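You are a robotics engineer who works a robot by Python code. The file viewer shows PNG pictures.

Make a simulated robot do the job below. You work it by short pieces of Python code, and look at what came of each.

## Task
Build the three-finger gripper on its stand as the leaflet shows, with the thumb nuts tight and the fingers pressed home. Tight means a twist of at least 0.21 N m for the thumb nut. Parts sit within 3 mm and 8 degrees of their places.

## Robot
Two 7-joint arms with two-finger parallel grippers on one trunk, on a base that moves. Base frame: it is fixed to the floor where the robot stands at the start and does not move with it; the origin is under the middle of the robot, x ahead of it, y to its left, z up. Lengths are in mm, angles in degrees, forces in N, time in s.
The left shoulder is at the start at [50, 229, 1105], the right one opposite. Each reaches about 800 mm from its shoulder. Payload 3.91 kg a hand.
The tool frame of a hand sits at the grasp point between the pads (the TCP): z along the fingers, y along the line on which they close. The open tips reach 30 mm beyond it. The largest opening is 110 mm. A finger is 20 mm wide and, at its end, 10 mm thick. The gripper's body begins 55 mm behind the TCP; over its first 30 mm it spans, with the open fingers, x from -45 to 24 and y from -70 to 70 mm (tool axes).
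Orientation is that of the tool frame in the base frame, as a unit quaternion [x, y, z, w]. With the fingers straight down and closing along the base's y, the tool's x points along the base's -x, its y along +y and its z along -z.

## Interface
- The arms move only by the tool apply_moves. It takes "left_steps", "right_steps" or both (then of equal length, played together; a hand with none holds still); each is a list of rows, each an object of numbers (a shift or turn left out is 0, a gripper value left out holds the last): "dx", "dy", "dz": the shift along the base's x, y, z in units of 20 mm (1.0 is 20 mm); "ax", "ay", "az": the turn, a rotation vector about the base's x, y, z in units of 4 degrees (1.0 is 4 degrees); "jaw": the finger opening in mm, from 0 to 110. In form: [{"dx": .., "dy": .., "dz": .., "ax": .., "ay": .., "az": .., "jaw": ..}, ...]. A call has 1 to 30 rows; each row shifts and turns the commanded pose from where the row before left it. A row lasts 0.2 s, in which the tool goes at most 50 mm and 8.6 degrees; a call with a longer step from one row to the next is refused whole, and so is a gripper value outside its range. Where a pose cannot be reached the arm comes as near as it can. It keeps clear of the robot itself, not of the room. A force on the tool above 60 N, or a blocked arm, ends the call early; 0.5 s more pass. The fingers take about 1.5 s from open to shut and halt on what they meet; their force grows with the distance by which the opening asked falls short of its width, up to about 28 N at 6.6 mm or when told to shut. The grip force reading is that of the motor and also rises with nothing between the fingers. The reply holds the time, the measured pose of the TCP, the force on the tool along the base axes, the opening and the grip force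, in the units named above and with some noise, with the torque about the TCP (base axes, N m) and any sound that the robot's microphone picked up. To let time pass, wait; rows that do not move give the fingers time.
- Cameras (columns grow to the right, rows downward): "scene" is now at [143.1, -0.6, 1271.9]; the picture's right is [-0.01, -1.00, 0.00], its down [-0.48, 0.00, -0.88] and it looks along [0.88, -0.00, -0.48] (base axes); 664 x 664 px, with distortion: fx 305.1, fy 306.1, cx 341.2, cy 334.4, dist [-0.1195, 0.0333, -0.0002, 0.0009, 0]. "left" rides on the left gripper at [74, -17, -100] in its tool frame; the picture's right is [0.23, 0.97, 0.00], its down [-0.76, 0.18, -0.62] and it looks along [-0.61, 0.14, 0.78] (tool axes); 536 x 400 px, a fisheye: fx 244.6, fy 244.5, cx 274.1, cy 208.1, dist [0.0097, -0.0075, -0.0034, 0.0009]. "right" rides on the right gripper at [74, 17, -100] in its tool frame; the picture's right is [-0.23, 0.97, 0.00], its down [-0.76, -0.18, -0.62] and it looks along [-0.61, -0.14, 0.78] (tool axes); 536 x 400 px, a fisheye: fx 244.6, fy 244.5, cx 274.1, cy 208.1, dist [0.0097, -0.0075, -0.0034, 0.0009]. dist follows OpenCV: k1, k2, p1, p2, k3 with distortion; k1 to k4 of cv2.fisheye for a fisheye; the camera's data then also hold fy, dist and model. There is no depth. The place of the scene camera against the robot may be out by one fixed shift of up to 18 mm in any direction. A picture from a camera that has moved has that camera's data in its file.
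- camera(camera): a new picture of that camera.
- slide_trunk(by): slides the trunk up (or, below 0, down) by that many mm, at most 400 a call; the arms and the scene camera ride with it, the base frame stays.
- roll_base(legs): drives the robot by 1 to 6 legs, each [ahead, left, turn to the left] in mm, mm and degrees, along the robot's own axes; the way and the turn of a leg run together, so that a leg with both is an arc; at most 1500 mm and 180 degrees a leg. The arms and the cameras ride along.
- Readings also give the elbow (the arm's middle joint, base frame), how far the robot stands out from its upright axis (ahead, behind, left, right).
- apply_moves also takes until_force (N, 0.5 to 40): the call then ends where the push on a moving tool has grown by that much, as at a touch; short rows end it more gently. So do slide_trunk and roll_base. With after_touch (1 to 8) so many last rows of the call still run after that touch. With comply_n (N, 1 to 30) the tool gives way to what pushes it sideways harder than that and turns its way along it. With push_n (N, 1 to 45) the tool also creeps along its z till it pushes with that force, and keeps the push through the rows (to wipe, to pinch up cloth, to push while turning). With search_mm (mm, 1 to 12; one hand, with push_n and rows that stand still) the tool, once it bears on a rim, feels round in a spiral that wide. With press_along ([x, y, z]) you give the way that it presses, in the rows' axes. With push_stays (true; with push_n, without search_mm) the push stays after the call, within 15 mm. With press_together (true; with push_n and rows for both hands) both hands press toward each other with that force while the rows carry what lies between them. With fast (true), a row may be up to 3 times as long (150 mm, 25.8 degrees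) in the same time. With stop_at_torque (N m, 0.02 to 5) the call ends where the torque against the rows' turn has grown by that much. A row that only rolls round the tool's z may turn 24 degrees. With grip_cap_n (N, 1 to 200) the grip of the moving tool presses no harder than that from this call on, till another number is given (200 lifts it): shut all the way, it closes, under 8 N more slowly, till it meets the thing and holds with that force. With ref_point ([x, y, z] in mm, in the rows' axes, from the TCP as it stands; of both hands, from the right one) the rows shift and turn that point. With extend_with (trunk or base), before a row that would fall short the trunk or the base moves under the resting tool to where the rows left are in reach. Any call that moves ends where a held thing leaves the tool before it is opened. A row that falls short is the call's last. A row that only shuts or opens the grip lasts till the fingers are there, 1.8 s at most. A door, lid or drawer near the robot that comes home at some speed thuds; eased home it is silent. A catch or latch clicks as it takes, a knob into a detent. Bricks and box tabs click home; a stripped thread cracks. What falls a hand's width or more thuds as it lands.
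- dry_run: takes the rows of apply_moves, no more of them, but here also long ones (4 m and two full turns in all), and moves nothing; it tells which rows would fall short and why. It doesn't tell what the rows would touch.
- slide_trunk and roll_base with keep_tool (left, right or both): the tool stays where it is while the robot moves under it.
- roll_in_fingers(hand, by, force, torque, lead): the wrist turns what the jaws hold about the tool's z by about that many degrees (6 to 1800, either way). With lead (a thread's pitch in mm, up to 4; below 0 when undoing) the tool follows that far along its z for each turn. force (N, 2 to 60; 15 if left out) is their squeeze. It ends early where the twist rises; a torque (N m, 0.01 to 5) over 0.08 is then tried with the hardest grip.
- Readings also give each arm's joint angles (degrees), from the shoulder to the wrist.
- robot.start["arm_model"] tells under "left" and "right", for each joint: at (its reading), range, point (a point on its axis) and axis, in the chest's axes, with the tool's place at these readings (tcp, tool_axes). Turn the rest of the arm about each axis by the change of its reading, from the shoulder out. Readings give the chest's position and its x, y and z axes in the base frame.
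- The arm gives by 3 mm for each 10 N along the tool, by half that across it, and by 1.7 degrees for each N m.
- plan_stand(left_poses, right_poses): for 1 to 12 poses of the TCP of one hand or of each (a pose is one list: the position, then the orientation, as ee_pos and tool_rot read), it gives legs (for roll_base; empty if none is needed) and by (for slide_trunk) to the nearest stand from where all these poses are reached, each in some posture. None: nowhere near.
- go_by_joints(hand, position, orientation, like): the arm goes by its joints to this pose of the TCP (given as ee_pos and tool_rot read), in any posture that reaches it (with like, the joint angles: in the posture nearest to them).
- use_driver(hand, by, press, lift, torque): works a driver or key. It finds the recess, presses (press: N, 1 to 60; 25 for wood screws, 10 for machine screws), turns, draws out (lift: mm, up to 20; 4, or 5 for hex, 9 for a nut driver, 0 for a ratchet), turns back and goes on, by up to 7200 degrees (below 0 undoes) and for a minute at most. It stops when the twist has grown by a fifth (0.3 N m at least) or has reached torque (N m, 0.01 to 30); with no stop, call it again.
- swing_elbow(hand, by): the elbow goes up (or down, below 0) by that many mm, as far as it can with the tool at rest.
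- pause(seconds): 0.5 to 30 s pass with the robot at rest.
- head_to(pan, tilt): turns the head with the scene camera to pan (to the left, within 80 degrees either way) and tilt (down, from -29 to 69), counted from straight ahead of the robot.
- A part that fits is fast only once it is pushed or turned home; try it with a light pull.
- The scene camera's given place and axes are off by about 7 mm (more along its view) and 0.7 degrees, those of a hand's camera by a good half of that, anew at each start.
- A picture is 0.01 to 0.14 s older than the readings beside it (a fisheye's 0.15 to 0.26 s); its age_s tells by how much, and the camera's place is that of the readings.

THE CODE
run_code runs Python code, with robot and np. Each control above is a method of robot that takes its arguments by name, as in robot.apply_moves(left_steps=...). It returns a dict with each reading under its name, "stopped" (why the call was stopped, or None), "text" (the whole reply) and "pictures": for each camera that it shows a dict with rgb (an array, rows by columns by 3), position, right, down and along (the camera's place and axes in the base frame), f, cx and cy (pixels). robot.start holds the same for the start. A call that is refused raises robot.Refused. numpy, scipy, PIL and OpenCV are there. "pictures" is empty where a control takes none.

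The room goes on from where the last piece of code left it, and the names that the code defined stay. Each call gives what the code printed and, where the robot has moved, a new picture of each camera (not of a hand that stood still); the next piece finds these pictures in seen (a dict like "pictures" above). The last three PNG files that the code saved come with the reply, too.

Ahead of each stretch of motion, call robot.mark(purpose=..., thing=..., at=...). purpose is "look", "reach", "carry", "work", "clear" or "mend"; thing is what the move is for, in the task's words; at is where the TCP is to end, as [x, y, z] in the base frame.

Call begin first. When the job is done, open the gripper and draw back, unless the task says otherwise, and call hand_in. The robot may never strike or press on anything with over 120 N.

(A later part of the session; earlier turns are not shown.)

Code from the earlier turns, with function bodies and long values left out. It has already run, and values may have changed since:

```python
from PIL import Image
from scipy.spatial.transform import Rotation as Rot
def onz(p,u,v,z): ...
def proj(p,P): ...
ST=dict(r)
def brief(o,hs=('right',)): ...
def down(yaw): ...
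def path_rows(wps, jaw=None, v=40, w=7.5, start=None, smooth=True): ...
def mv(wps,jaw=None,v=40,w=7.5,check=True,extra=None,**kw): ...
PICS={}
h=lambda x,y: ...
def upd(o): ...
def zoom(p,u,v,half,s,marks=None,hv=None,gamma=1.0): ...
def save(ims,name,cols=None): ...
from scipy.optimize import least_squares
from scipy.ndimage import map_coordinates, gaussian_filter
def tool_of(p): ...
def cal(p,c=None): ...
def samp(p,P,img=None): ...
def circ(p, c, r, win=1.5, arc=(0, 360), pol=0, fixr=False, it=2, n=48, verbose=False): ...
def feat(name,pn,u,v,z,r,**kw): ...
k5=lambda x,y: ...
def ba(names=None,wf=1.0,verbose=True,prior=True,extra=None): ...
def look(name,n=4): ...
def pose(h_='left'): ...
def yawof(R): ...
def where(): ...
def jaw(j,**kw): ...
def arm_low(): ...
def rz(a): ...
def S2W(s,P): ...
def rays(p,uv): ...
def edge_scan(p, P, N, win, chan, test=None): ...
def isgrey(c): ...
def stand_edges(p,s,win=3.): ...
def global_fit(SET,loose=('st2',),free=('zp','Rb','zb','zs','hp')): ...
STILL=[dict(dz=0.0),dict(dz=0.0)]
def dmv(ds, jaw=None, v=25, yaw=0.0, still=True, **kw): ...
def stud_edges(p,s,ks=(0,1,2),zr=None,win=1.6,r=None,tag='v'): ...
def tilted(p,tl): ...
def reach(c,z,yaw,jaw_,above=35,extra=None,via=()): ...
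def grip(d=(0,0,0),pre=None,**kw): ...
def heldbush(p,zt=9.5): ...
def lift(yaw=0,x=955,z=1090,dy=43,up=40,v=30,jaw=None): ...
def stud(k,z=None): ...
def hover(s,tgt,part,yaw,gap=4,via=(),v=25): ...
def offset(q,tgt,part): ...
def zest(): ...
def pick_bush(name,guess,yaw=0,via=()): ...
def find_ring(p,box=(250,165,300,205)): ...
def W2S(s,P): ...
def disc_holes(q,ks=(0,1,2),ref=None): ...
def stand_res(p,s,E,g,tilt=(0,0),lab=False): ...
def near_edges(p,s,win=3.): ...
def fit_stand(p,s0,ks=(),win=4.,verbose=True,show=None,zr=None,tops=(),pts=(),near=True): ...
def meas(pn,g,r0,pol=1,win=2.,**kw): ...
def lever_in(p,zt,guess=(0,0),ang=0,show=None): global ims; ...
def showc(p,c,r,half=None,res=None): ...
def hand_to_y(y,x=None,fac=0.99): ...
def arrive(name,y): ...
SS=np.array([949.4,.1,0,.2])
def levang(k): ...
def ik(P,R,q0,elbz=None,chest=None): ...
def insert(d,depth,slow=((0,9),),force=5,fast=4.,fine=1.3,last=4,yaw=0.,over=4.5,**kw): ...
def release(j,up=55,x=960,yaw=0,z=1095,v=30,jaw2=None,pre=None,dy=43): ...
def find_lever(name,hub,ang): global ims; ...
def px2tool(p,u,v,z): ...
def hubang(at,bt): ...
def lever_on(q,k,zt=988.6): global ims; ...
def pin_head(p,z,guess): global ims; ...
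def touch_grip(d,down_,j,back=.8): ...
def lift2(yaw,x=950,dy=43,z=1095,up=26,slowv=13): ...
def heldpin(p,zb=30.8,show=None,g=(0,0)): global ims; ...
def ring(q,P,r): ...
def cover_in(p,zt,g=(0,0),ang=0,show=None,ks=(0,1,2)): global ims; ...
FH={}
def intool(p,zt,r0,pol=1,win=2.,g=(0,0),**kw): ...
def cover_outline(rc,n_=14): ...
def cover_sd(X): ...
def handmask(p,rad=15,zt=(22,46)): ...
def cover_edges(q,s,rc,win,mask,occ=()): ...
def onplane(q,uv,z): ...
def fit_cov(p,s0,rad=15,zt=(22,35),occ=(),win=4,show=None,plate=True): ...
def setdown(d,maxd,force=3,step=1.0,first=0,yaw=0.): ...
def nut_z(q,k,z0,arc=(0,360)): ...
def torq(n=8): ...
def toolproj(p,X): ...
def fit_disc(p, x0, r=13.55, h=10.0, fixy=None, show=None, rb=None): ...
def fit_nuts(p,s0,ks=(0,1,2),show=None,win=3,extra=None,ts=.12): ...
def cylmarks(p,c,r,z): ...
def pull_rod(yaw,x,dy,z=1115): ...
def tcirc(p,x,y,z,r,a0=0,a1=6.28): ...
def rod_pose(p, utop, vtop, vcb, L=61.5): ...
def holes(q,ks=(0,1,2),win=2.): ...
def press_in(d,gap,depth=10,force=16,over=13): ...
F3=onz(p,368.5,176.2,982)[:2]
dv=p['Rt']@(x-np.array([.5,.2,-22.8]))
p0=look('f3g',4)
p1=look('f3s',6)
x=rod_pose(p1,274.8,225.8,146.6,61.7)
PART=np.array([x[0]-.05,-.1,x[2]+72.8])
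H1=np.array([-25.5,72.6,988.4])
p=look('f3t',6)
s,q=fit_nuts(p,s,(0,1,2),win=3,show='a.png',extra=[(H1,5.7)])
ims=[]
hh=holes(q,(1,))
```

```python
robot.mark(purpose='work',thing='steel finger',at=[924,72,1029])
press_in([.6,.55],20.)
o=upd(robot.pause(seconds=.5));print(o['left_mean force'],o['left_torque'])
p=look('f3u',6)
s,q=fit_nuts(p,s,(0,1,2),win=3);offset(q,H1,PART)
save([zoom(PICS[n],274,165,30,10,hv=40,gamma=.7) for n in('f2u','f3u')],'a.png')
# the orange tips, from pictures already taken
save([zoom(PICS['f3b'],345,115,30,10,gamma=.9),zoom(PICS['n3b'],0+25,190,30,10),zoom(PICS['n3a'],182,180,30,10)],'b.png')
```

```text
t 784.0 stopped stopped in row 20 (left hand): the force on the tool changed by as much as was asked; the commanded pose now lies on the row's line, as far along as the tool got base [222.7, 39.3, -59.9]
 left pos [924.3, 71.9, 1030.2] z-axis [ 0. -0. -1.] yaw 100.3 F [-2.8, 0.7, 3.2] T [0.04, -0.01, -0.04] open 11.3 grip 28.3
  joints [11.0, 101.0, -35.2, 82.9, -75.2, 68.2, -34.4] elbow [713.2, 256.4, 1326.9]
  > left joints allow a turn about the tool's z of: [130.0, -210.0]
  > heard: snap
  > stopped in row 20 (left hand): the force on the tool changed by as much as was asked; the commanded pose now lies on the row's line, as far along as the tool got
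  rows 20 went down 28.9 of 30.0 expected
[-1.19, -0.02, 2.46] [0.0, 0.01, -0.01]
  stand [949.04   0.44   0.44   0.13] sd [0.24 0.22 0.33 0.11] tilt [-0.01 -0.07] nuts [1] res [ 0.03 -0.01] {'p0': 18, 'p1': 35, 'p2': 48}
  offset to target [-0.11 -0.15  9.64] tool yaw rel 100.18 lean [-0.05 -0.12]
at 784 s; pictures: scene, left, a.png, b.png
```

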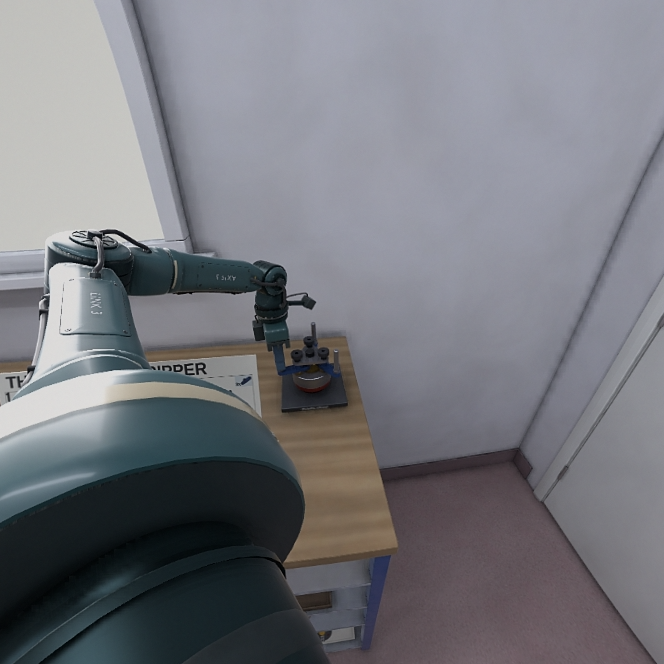

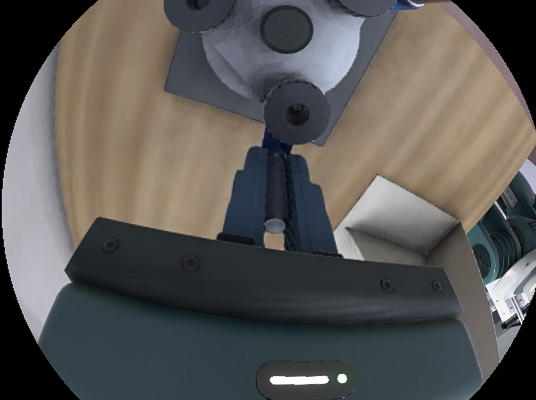

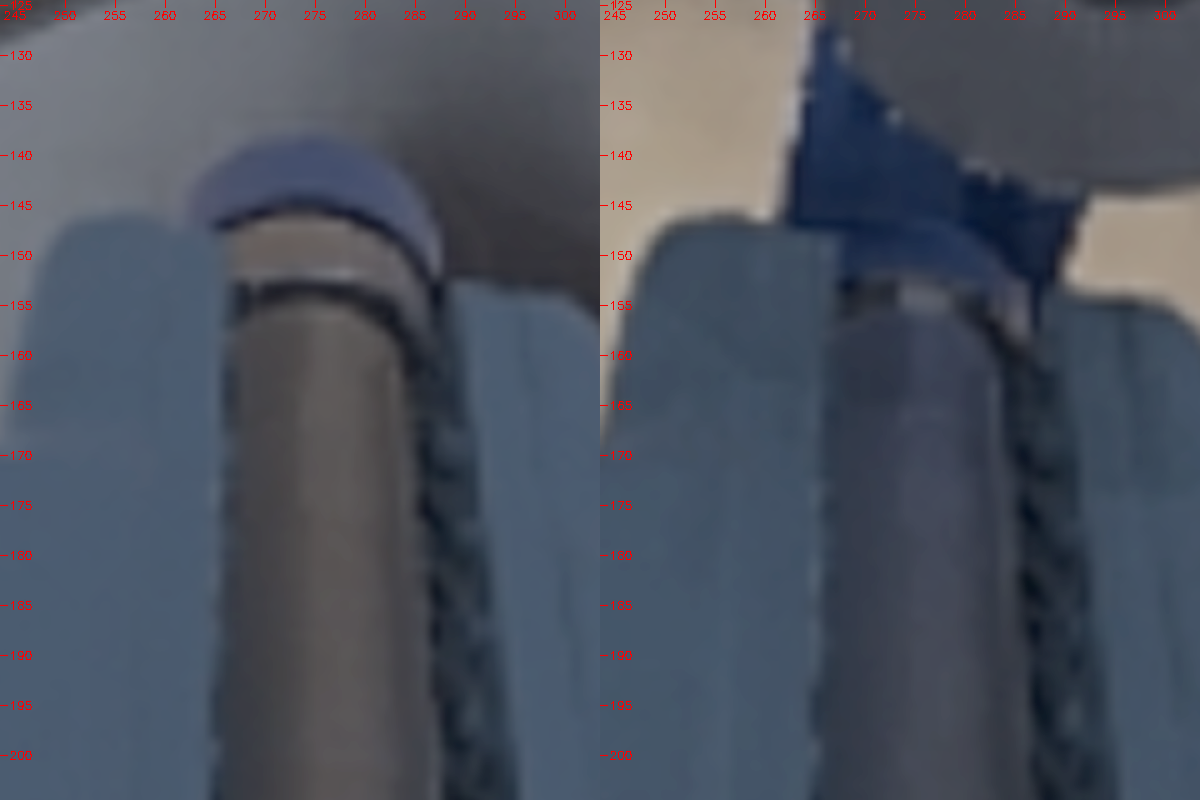

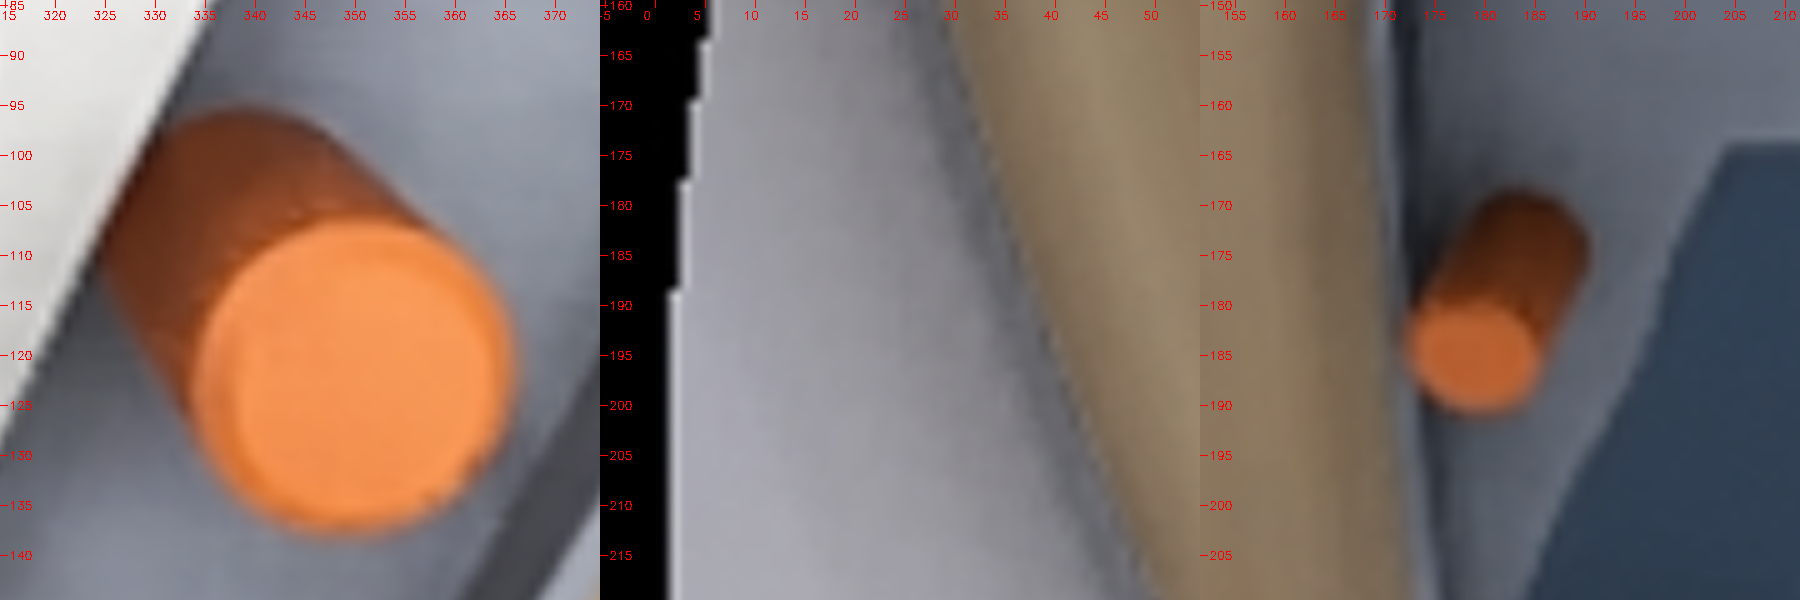

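```python
from scipy.spatial import ConvexHull
def orange(img):
    f=img.astype(float);return (f[...,0]-f[...,2])/(f.sum(-1)+20)
def tip_outline(p,x,r,H,ch=1.5,R=None,n=48):
    # x: centre of the open (lower) end; axis up (or R's -z)
    a=np.linspace(0,2*np.pi,n,endpoint=False);C=np.stack([np.cos(a),np.sin(a),0*a],1)
    P=np.concatenate([C*r,C*r+[0,0,H-ch],C*(r-ch)+[0,0,H]])
    if R is not None: P=P@R.T
    uv=proj(p,P+x);return uv[ConvexHull(uv).vertices]
def poly_sd(poly,E):
    A=poly;B=np.roll(poly,-1,0);D=B-A;N=np.stack([D[:,1],-D[:,0]],1);N/=np.linalg.norm(N,axis=1)[:,None]
    if ((A.mean(0)-A)*N).sum(1).mean()>0: N=-N
    return (((E[:,None]-A[None])*N[None]).sum(2)).max(1)
def tip_edges(p,poly,win=3.,mask=None):
    L=np.linalg.norm(np.roll(poly,-1,0)-poly,axis=1);cs=np.r_[0,np.cumsum(L)];ss=np.arange(0,cs[-1],1.5)
    pc=np.r_[poly,poly[:1]];Q=np.stack([np.interp(ss,cs,pc[:,k]) for k in (0,1)],1)
    T=np.roll(Q,-1,0)-np.roll(Q,1,0);N=np.stack([T[:,1],-T[:,0]],1);N/=np.linalg.norm(N,axis=1)[:,None]
    if ((Q.mean(0)-Q)*N).sum(1).mean()>0: N=-N
    ts=np.linspace(-win,win,41);uv=Q[:,None]+N[:,None]*ts[None,:,None]
    f=p['rgb'].astype(float);I=np.stack([map_coordinates(f[...,c],[uv[...,1],uv[...,0]],order=1) for c in range(3)],-1)
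    E=[]
    for i in range(len(Q)):
        a_,b_=I[i,:4].mean(0),I[i,-4:].mean(0)
        if (a_[0]-a_[2])/(a_.sum()+20)<.22 or (b_[0]-b_[2])/(b_.sum()+20)>.17: continue
        w=(I[i]-b_)@(a_-b_)/((a_-b_)@(a_-b_));j=np.where((w[:-1]>=.5)&(w[1:]<.5))[0]
        if len(j)!=1: continue
        j=j[0];fr=(w[j]-.5)/(w[j]-w[j+1]);e=uv[i,j]*(1-fr)+uv[i,j+1]*fr
        if mask is not None and mask[int(round(e[1])),int(round(e[0]))]: continue
        E.append(e)
    return np.array(E)
def fit_tip(p,c,r=9.5,H=28.,z0=905.2,free=False,win=4.,mask=None,show=True):
    x=np.array([c[0],c[1],r,H],float)
    for w in (win,3,2.5):
        E=tip_edges(p,tip_outline(p,[x[0],x[1],z0],x[2],x[3]),w,mask)
        f=lambda x:np.r_[poly_sd(tip_outline(p,[x[0],x[1],z0],x[2],x[3]),E)/.25,(x[2]-r)/(3 if free else .02),(x[3]-H)/(10 if free else .05)]
        o=least_squares(f,x,loss='cauchy');x=o.x
    print('  tip',x,'n',len(E),'res %.2f'%(np.median(np.abs(o.fun[:-2]))*.25))
    if show:
        m=E.mean(0);ims.append(zoom(p,m[0],m[1],28,8,tip_outline(p,[x[0],x[1],z0],x[2],x[3])))
    return x
ims=[]
for nm,uv in (('f3b',(350.3,123.5)),('f3a',(389.2,139.7)),('n3a',(179.3,185.2)),('n1h',(388.7,8.8)),('n2a',(136.5,158)),('n1h',(274.2,78.7)),('f2h',(369,45)),('f1h',(224.5,67))):
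    p_=PICS[nm];c=onz(p_,*uv,933);print(nm,c);fit_tip(p_,c,free=True)
save(ims,'a.png',4)
```

```text
f3b [771.53 959.74 933.  ]
  tip [771.61 959.44   9.46  28.37] n 86 res 0.07
f3a [775.02 959.33 933.  ]
  tip [772.94 959.7    9.23  27.47] n 33 res 0.11
n3a [1054.09  707.53  933.  ]
  tip [1055.18  707.53    9.02   28.98] n 42 res 0.06
n1h [1055.28  706.9   933.  ]
  tip [1056.58  705.45    9.52   27.87] n 45 res 0.07
n2a [1052.47  702.86  933.  ]
  tip [1055.28  705.61    9.07   29.07] n 42 res 0.12
n1h [957.47 821.07 933.  ]
  tip [953.4  820.59   9.92   5.  ] n 36 res 0.08
f2h [956.91 820.51 933.  ]
  tip [956.24 820.79   9.17  29.89] n 41 res 0.07
f1h [955.34 820.39 933.  ]
  tip [956.58 821.51   9.04  28.61] n 39 res 0.10
at 784 s; pictures: a.png
```

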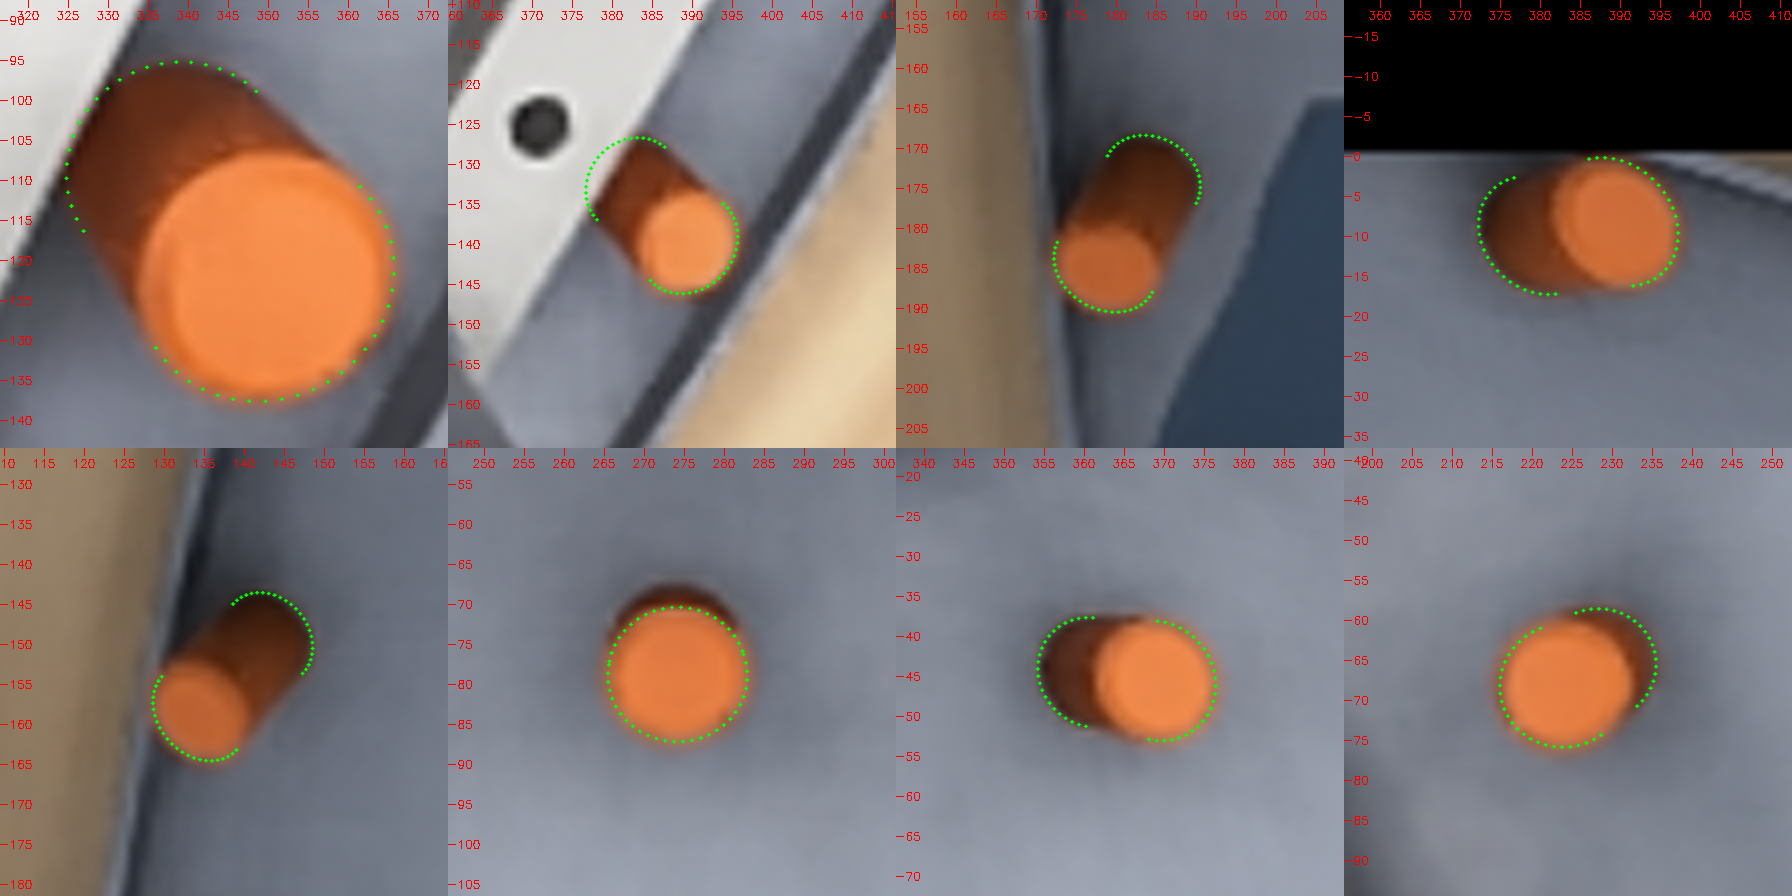

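```python
robot.mark(purpose='clear',thing='steel finger',at=[955,80,1115])
release(34,up=60,x=948,yaw=100,z=1115,dy=45)
robot.mark(purpose='reach',thing='orange tip',at=[956,821,948])
hand_to_y(825,x=220)
robot.pause(seconds=.5)
p=look('tAa',5)
ims=[];x=fit_tip(p,[956.5,820.8],H=28.3);save(ims,'a.png')
```

```text
t 786.8 stopped None base [222.7, 39.3, -59.9]
 left pos [957.5, 83.6, 1114.7] z-axis [ 0. -0. -1.] yaw 100.1 F [0.6, 0.0, 0.1] T [0.01, -0.01, 0.0] open 34.2 grip 0.1
  joints [9.5, 102.9, -22.0, 73.5, -74.1, 82.1, -41.3] elbow [713.7, 257.1, 1341.0]
  > left joints allow a turn about the tool's z of: [130.0, -260.0]
  arm centre line to leaflet top edge 173 shoulder [ 446.53  110.49 1277.  ] elbow [ 713.33  256.21 1341.09] wrist [ 957.87   84.84 1305.69]
t 790.6 stopped None base [222.7, 767.2, -59.5]
 left pos [954.3, 818.3, 1115.6] z-axis [ 0. -0. -1.] yaw 100.1 F [-0.3, 0.3, 0.6] T [-0.06, -0.01, 0.01] open 34.2 grip 0.1
  joints [9.5, 102.9, -22.1, 73.6, -74.1, 82.0, -41.3] elbow [711.5, 986.4, 1343.8]
  tip [956.68 822.11   9.11  28.3 ] n 39 res 0.09
at 791 s; pictures: scene, right, left, a.png
```

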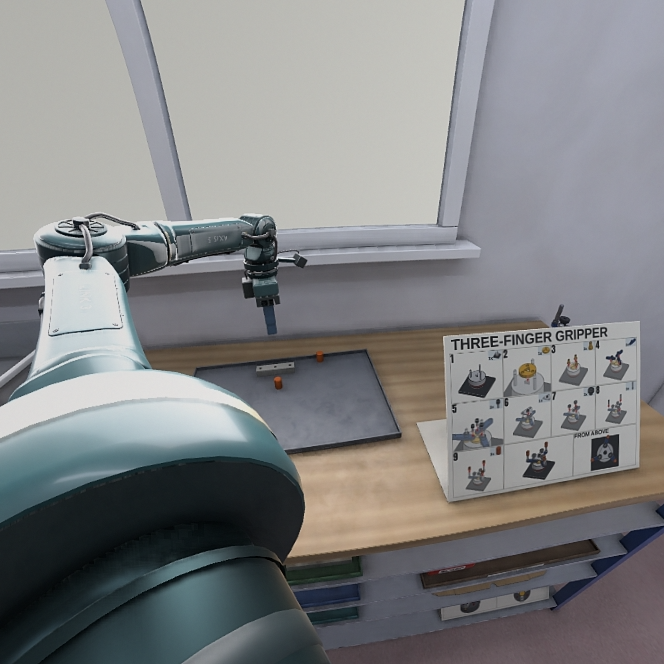

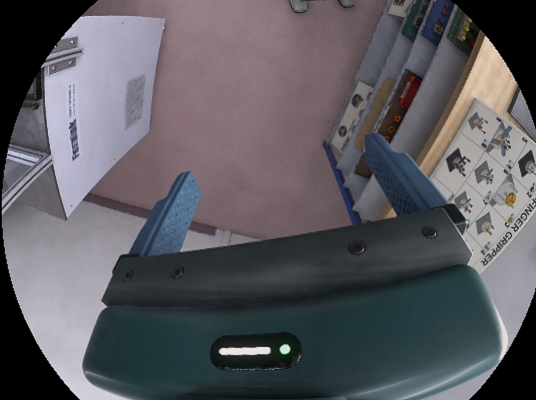

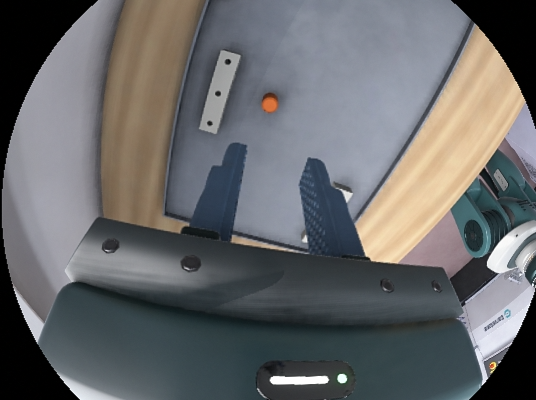

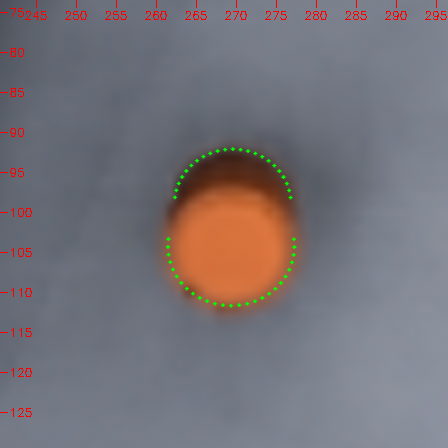

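```python
def tip_in_tool(p,x0,r=9.45,H=28.3,win=3.5,fixy=None,tilt_sd=5.,show=True,zsd=None):
    # x: centre of the open end in the tool frame, tilt about tool y
    x=np.array(x0,float)
    def out(x):
        R=p['Rt']@Rot.from_euler('y',x[3],degrees=True).as_matrix()@np.diag([1,-1,-1.])
        return tip_outline(p,p['t']+p['Rt']@x[:3],r,H,R=R)
    for w in (win,2.5,2.5):
        E=tip_edges(p,out(x),w)
        f=lambda x:np.r_[poly_sd(out(x),E)/.25,(x[3]-x0[3])/tilt_sd,0 if fixy is None else (x[1]-fixy)/.08,0 if zsd is None else (x[2]-x0[2])/zsd]
        o=least_squares(f,x,loss='soft_l1');x=o.x
    print('  tip end in tool',x,'sd',np.sqrt(np.diag(np.linalg.pinv(o.jac.T@o.jac))),'n',len(E),'res %.2f'%(np.median(np.abs(o.fun[:-3]))*.25))
    if show: ims.append(zoom(p,274,170,36,8,np.concatenate([out(x),E])))
    return x
reach([956.6,821.7],950,100,34,above=40)
p=look('tAb',6)
ims=[];x=fit_tip(p,[956.6,821.7],r=9.45,H=28.3,win=5);print(p['t'],ST['left_ee_pos'])
v=p['Rt'].T@(np.array([x[0],x[1],905.2])-p['t']);print(v)
tip_in_tool(p,[*v,0],tilt_sd=.2)
save(ims,'a.png')
```

```text
t 792.9 stopped None base [219.6, 766.5, -59.7]
 left pos [956.5, 821.8, 947.8] z-axis [ 0. -0. -1.] yaw 100.1 F [-0.4, -0.1, 0.1] T [0.0, 0.01, -0.02] open 34.2 grip 0.1
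  joints [6.7, 84.6, -26.6, 66.8, -87.0, 69.6, -42.4] elbow [721.9, 973.5, 1242.4]
  > left joints allow a turn about the tool's z of: [130.0, -210.0]
  tip [956.26 821.72   9.46  28.45] n 93 res 0.08
[955.54 821.77 948.16] [956.5, 821.8, 947.8]
[ 0.1  -0.7  42.96]
  tip end in tool [ 0.3  -0.74 42.56  0.03] sd [0.11 0.04 0.21 0.17] n 93 res 0.08
at 793 s; pictures: scene, left, a.png
```

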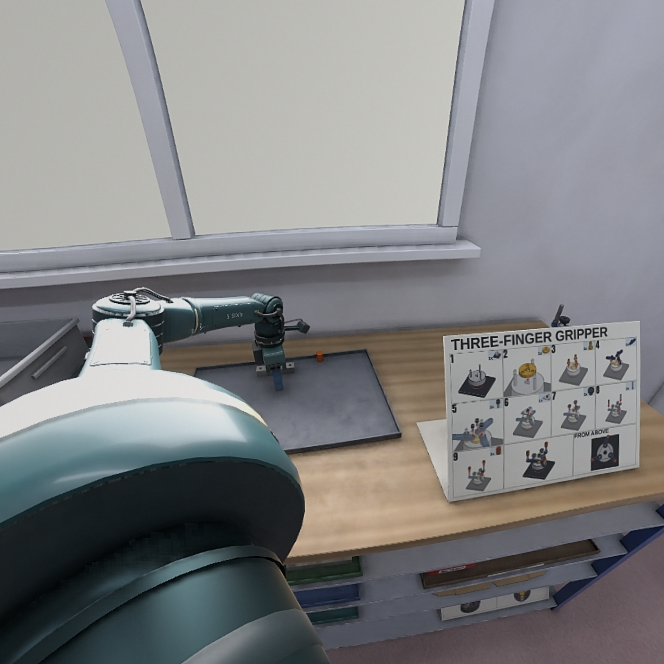

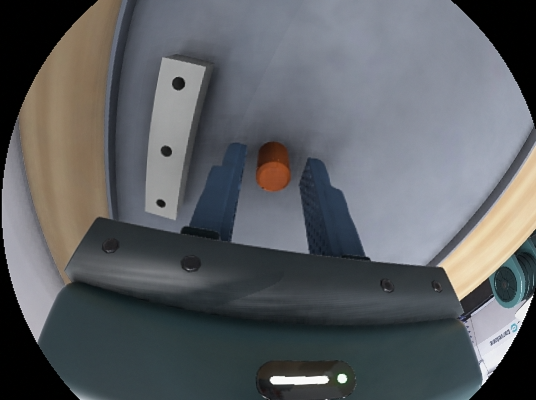

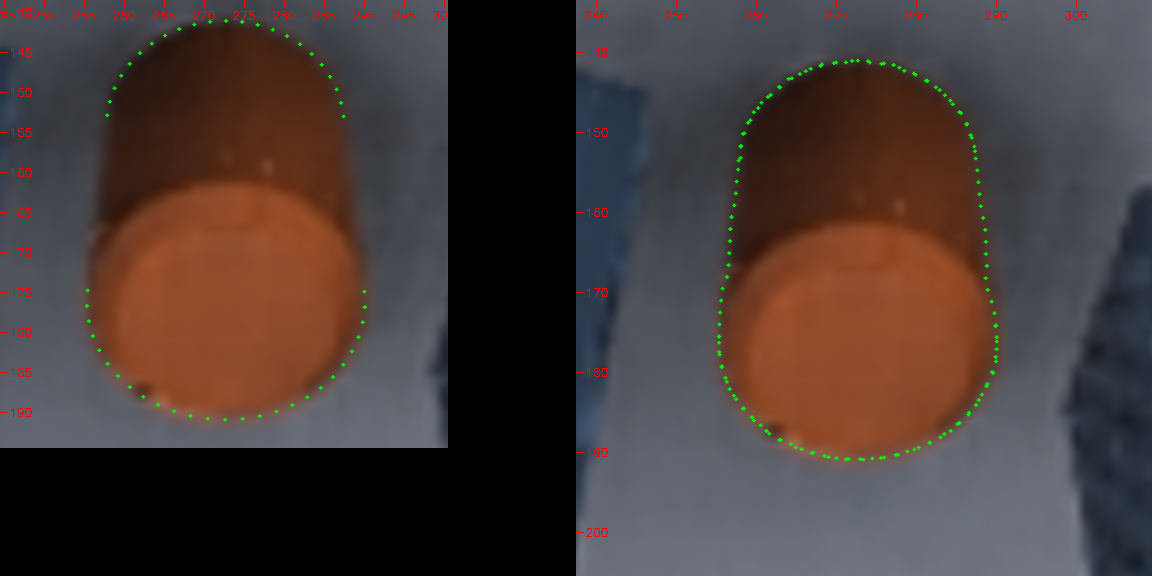

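```python
dv=p['Rt']@np.array([.2,-.75,0]);grip([dv[0],dv[1],0])
robot.pause(seconds=.5)
p0=look('tAg',4)
ims=[];x0=tip_in_tool(p0,[0,0,42.8,0],fixy=0.03)
robot.mark(purpose='carry',thing='orange tip',at=[898,-57,1072])
t,R=pose();bx,by,bh=ST['robot x, y, heading']
r1=[dict(dz=.2),dict(dz=.45),dict(dz=.85)]
r2=path_rows([(t+[-4,0,60],None),([bx+700,by+38,1122],down(85))],v=34,start=(t+[0,0,30],R))
o=upd(robot.apply_moves(left_steps=r1+r2+STILL));brief(o,('left',))
p=look('tAh',5);x=tip_in_tool(p,x0*[1,1,1,0],fixy=0.03)
save(ims,'a.png');arm_low()
```

```text
t 793.8 stopped None base [219.7, 766.5, -59.7]
 left pos [957.5, 820.8, 949.6] z-axis [ 0. -0. -1.] yaw 99.8 F [0.5, 0.8, 1.0] T [0.02, -0.04, 0.0] open 17.8 grip 27.9
  joints [7.3, 84.1, -26.4, 66.2, -87.6, 70.1, -43.2] elbow [721.1, 978.1, 1237.0]
  > left joints allow a turn about the tool's z of: [130.0, -210.0]
  tip end in tool [-0.32  0.19 43.44  1.12] sd [0.19 0.09 0.51 0.52] n 70 res 0.11
t 797.0 stopped None base [219.6, 766.5, -59.7]
 left pos [922.6, 806.6, 1124.0] z-axis [ 0.  0. -1.] yaw 85.1 F [-0.2, -0.1, 0.7] T [-0.01, 0.02, -0.01] open 17.8 grip 27.8
  joints [12.3, 110.6, -30.3, 83.9, -67.7, 76.3, -51.7] elbow [695.0, 992.0, 1375.8]
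  > left joints allow a turn about the tool's z of: [120.0, -260.0]
  tip end in tool [-0.27  0.1  42.84  0.29] sd [0.16 0.08 0.43 0.44] n 71 res 0.13
  arm centre line to leaflet top edge 196 shoulder [ 443.4   840.12 1277.2 ] elbow [ 694.52  992.67 1378.2 ] wrist [ 921.32  806.   1313.83]
at 797 s; pictures: scene, left, a.png
```

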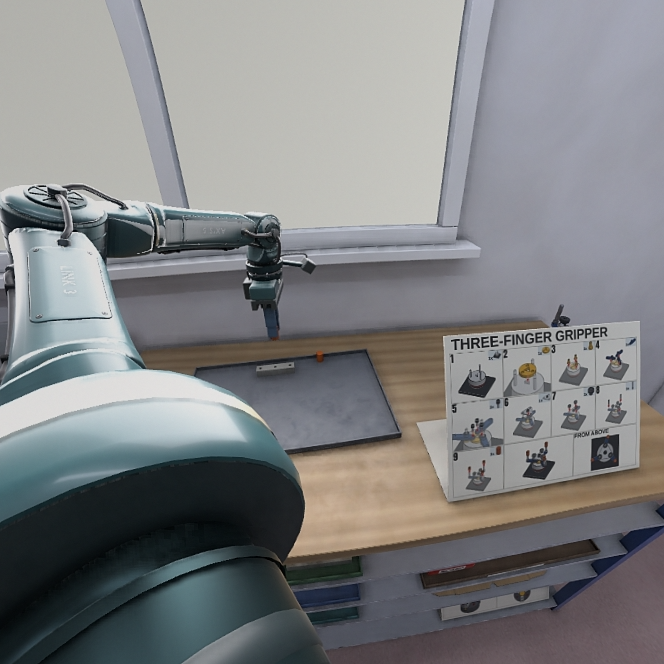

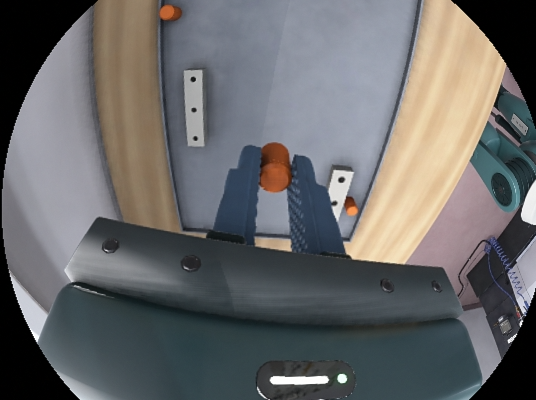

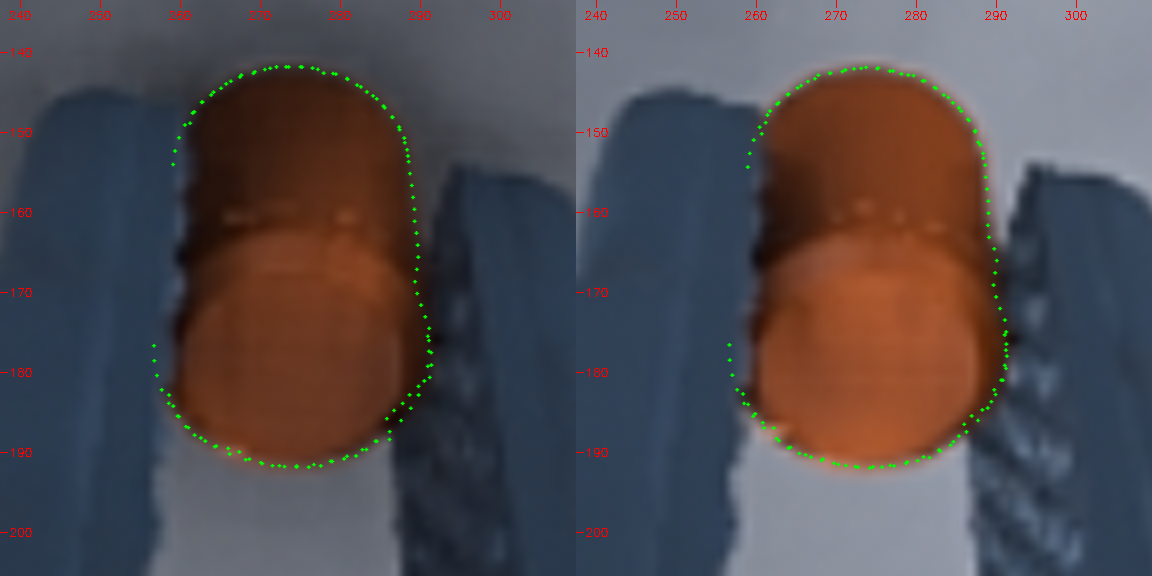

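```python
PART=np.array([-.25,.05,42.8])
hand_to_y(-45,x=212)
robot.pause(seconds=.5)
p=look('tAs',6)
ZR=1050.4
RT={0:np.array([75.6,-14.1,ZR]),1:np.array([-25.6,72.8,ZR]),2:np.array([-51.3,-57.4,ZR])}
ims=[]
for nm,ks in (('f1done',(2,)),('f2s',(2,)),('f2done',(0,2)),('tAs',(2,))):
    s,q=fit_nuts(PICS[nm],SS,(0,1,2),win=4,show='a.png' if nm=='tAs' else None,extra=[(RT[k],6) for k in RT])
    for k in ks:
        c=meas(q,S2W(s,RT[k])[0],4.4,pol=0,win=1.5);print('   rod',k,W2S(s,c)[0])
save(ims,'b.png')
```

```text
arm centre line to leaflet top edge 196 shoulder [ 443.4   840.12 1277.2 ] elbow [ 694.52  992.67 1378.2 ] wrist [ 921.32  806.   1313.83]
t 801.6 stopped None base [226.9, -74.2, -59.8]
 left pos [925.7, -33.5, 1123.1] z-axis [ 0.  0. -1.] yaw 85.1 F [-0.4, 0.3, 0.3] T [0.01, -0.01, -0.04] open 17.8 grip 28.3
  joints [12.4, 110.6, -30.5, 84.0, -67.7, 76.2, -51.7] elbow [699.9, 149.8, 1381.7]
  stand [949.79  -0.13  -0.31   0.13] sd [0.28 0.34 0.36 0.09] tilt [-0.16 -0.02] nuts [0, 1, 2] res [-0.1  -0.03  0.07  0.08  0.03 -0.07] {'p0': 28, 'p1': 24, 'p2': 23, 'p3': 6}
   [ 897.95  -57.49 1050.09] r 4.35 e 0.14 n 46
   rod 2 [ -51.97  -57.24 1050.4 ]
  stand [948.21   0.5   -0.07   0.2 ] sd [0.4  0.34 0.39 0.12] tilt [-0.2 -0. ] nuts [0, 2] res [-0.07 -0.11  0.07  0.06] {'p0': 20, 'p1': 35, 'p3': 20}
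   [ 896.08  -57.04 1050.33] r 4.36 e 0.15 n 48
   rod 2 [ -52.33  -57.36 1050.4 ]
  stand [949.36  -0.84   0.59   0.06] sd [0.3  0.42 0.41 0.11] tilt [-0.13 -0.04] nuts [0, 1] res [-0.06 -0.06  0.08  0.03] {'p0': 29, 'p1': 22, 'p2': 29, 'p3': 6}
   [1025.02  -15.23 1050.99] r 5.49 e 0.13 n 43
   rod 0 [  75.64  -14.47 1050.4 ]
   [ 897.52  -58.18 1050.99] r 4.35 e 0.09 n 45
   rod 2 [ -51.9   -57.29 1050.4 ]
  stand [949.4   -0.19  -1.01   0.12] sd [0.28 0.57 0.43 0.12] tilt [-0.13 -0.05] nuts [0, 2] res [-0.03 -0.05  0.04 -0.01] {'p0': 29, 'p2': 28, 'n3': 20}
   [ 897.81  -57.14 1049.39] r 3.91 e 0.10 n 39
   rod 2 [ -51.7   -56.84 1050.4 ]
at 802 s; pictures: scene, right, left, a.png, b.png
```

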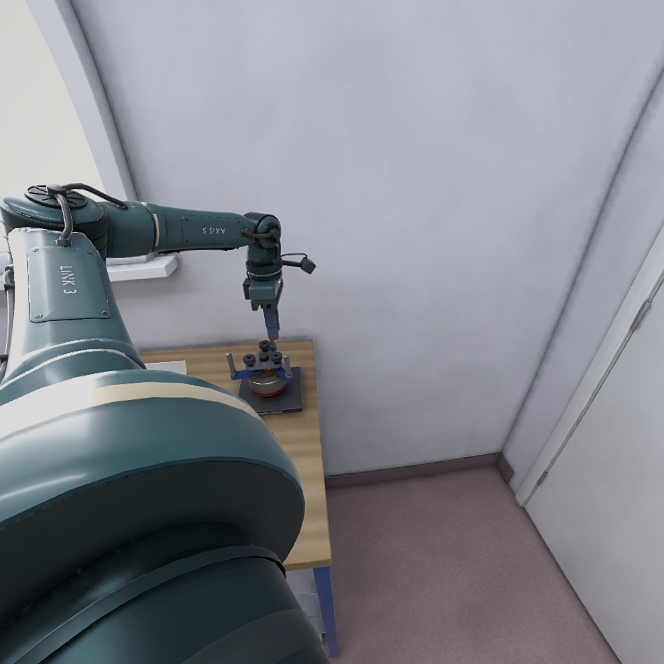

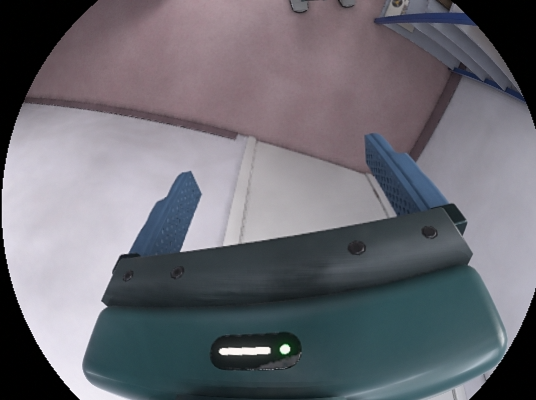

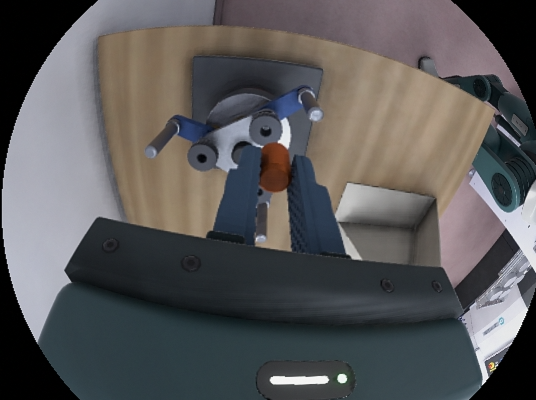

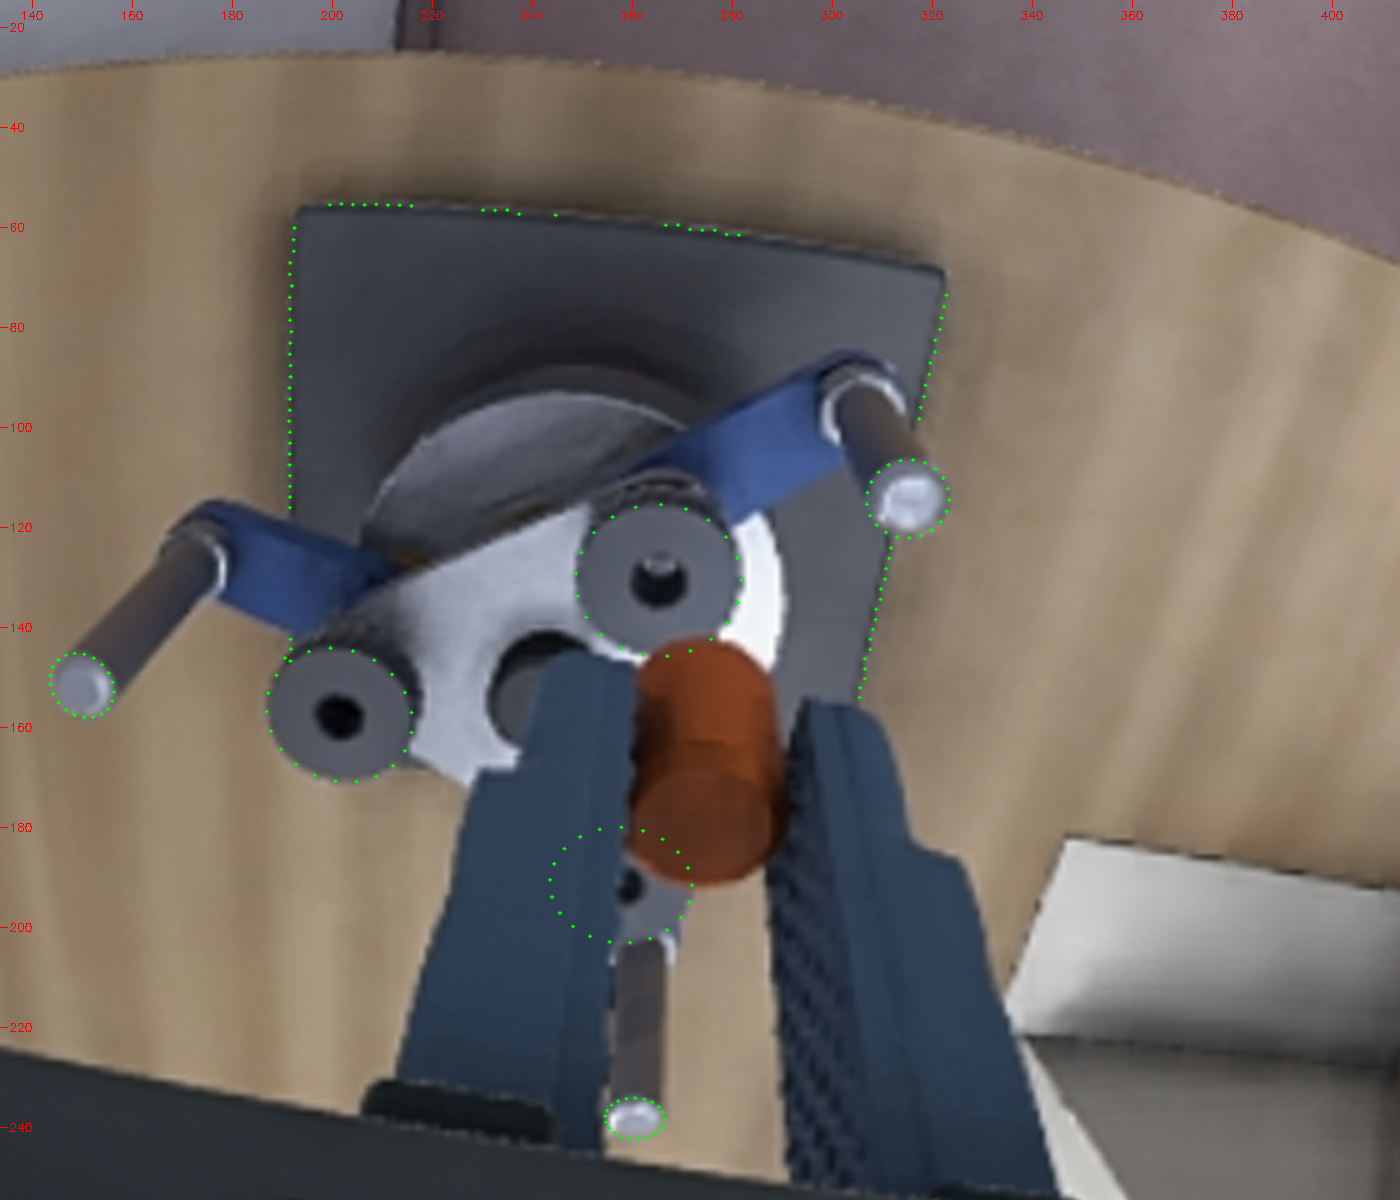

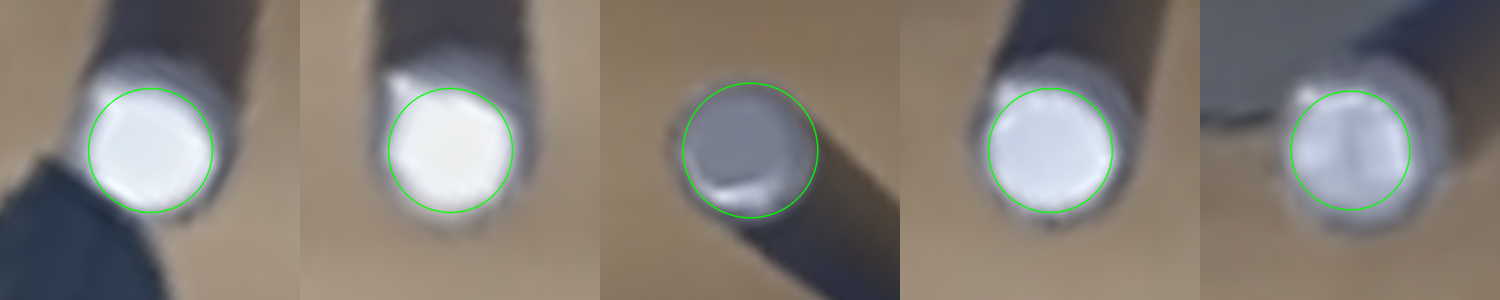

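```python
RT[2]=np.array([-51.9,-57.2,ZR])
hover(s,RT[2],PART,85,gap=27)
p=look('tAt',6)
s,q=fit_nuts(p,s,(0,1,2),win=3,extra=[(RT[2],6)],show='a.png')
ims=[];c=meas(q,S2W(s,RT[2])[0],4.2,pol=0,win=1.3);v=W2S(s,c)[0];print(v)
x=tip_in_tool(p,[*PART,0],fixy=.03);save(ims,'b.png')
d=offset(q,v,PART);offset(q,RT[2],PART)
```

```text
t 803.2 stopped None base [226.9, -74.6, -59.8]
 left pos [899.6, -57.3, 1120.7] z-axis [ 0. -0. -1.] yaw 85.1 F [0.8, -0.7, -0.2] T [-0.01, 0.01, -0.02] open 17.8 grip 28.0
  joints [12.9, 112.0, -30.5, 91.3, -68.0, 73.8, -45.5] elbow [695.1, 153.0, 1384.6]
  > left joints allow a turn about the tool's z of: [130.0, -250.0]
  stand [950.38   1.38  -1.83   0.06] sd [0.3  0.63 0.46 0.13] tilt [-0.2   0.03] nuts [0, 2] res [ 0.03 -0.09 -0.05 -0.  ] {'p0': 29, 'p2': 27, 'n3': 30}
   [ 898.7   -55.77 1048.57] r 4.04 e 0.25 n 35
[ -51.74  -57.1  1050.4 ]
  tip end in tool [-0.05  0.06 42.02 -1.01] sd [0.16 0.07 0.4  0.41] n 70 res 0.15
  offset to target [ -1.18   0.13 -26.82] tool yaw rel 84.93 lean [ 0.12 -0.31]
  offset to target [ -1.34   0.03 -26.82] tool yaw rel 84.93 lean [ 0.12 -0.31]
at 803 s; pictures: scene, left, a.png, b.png
```

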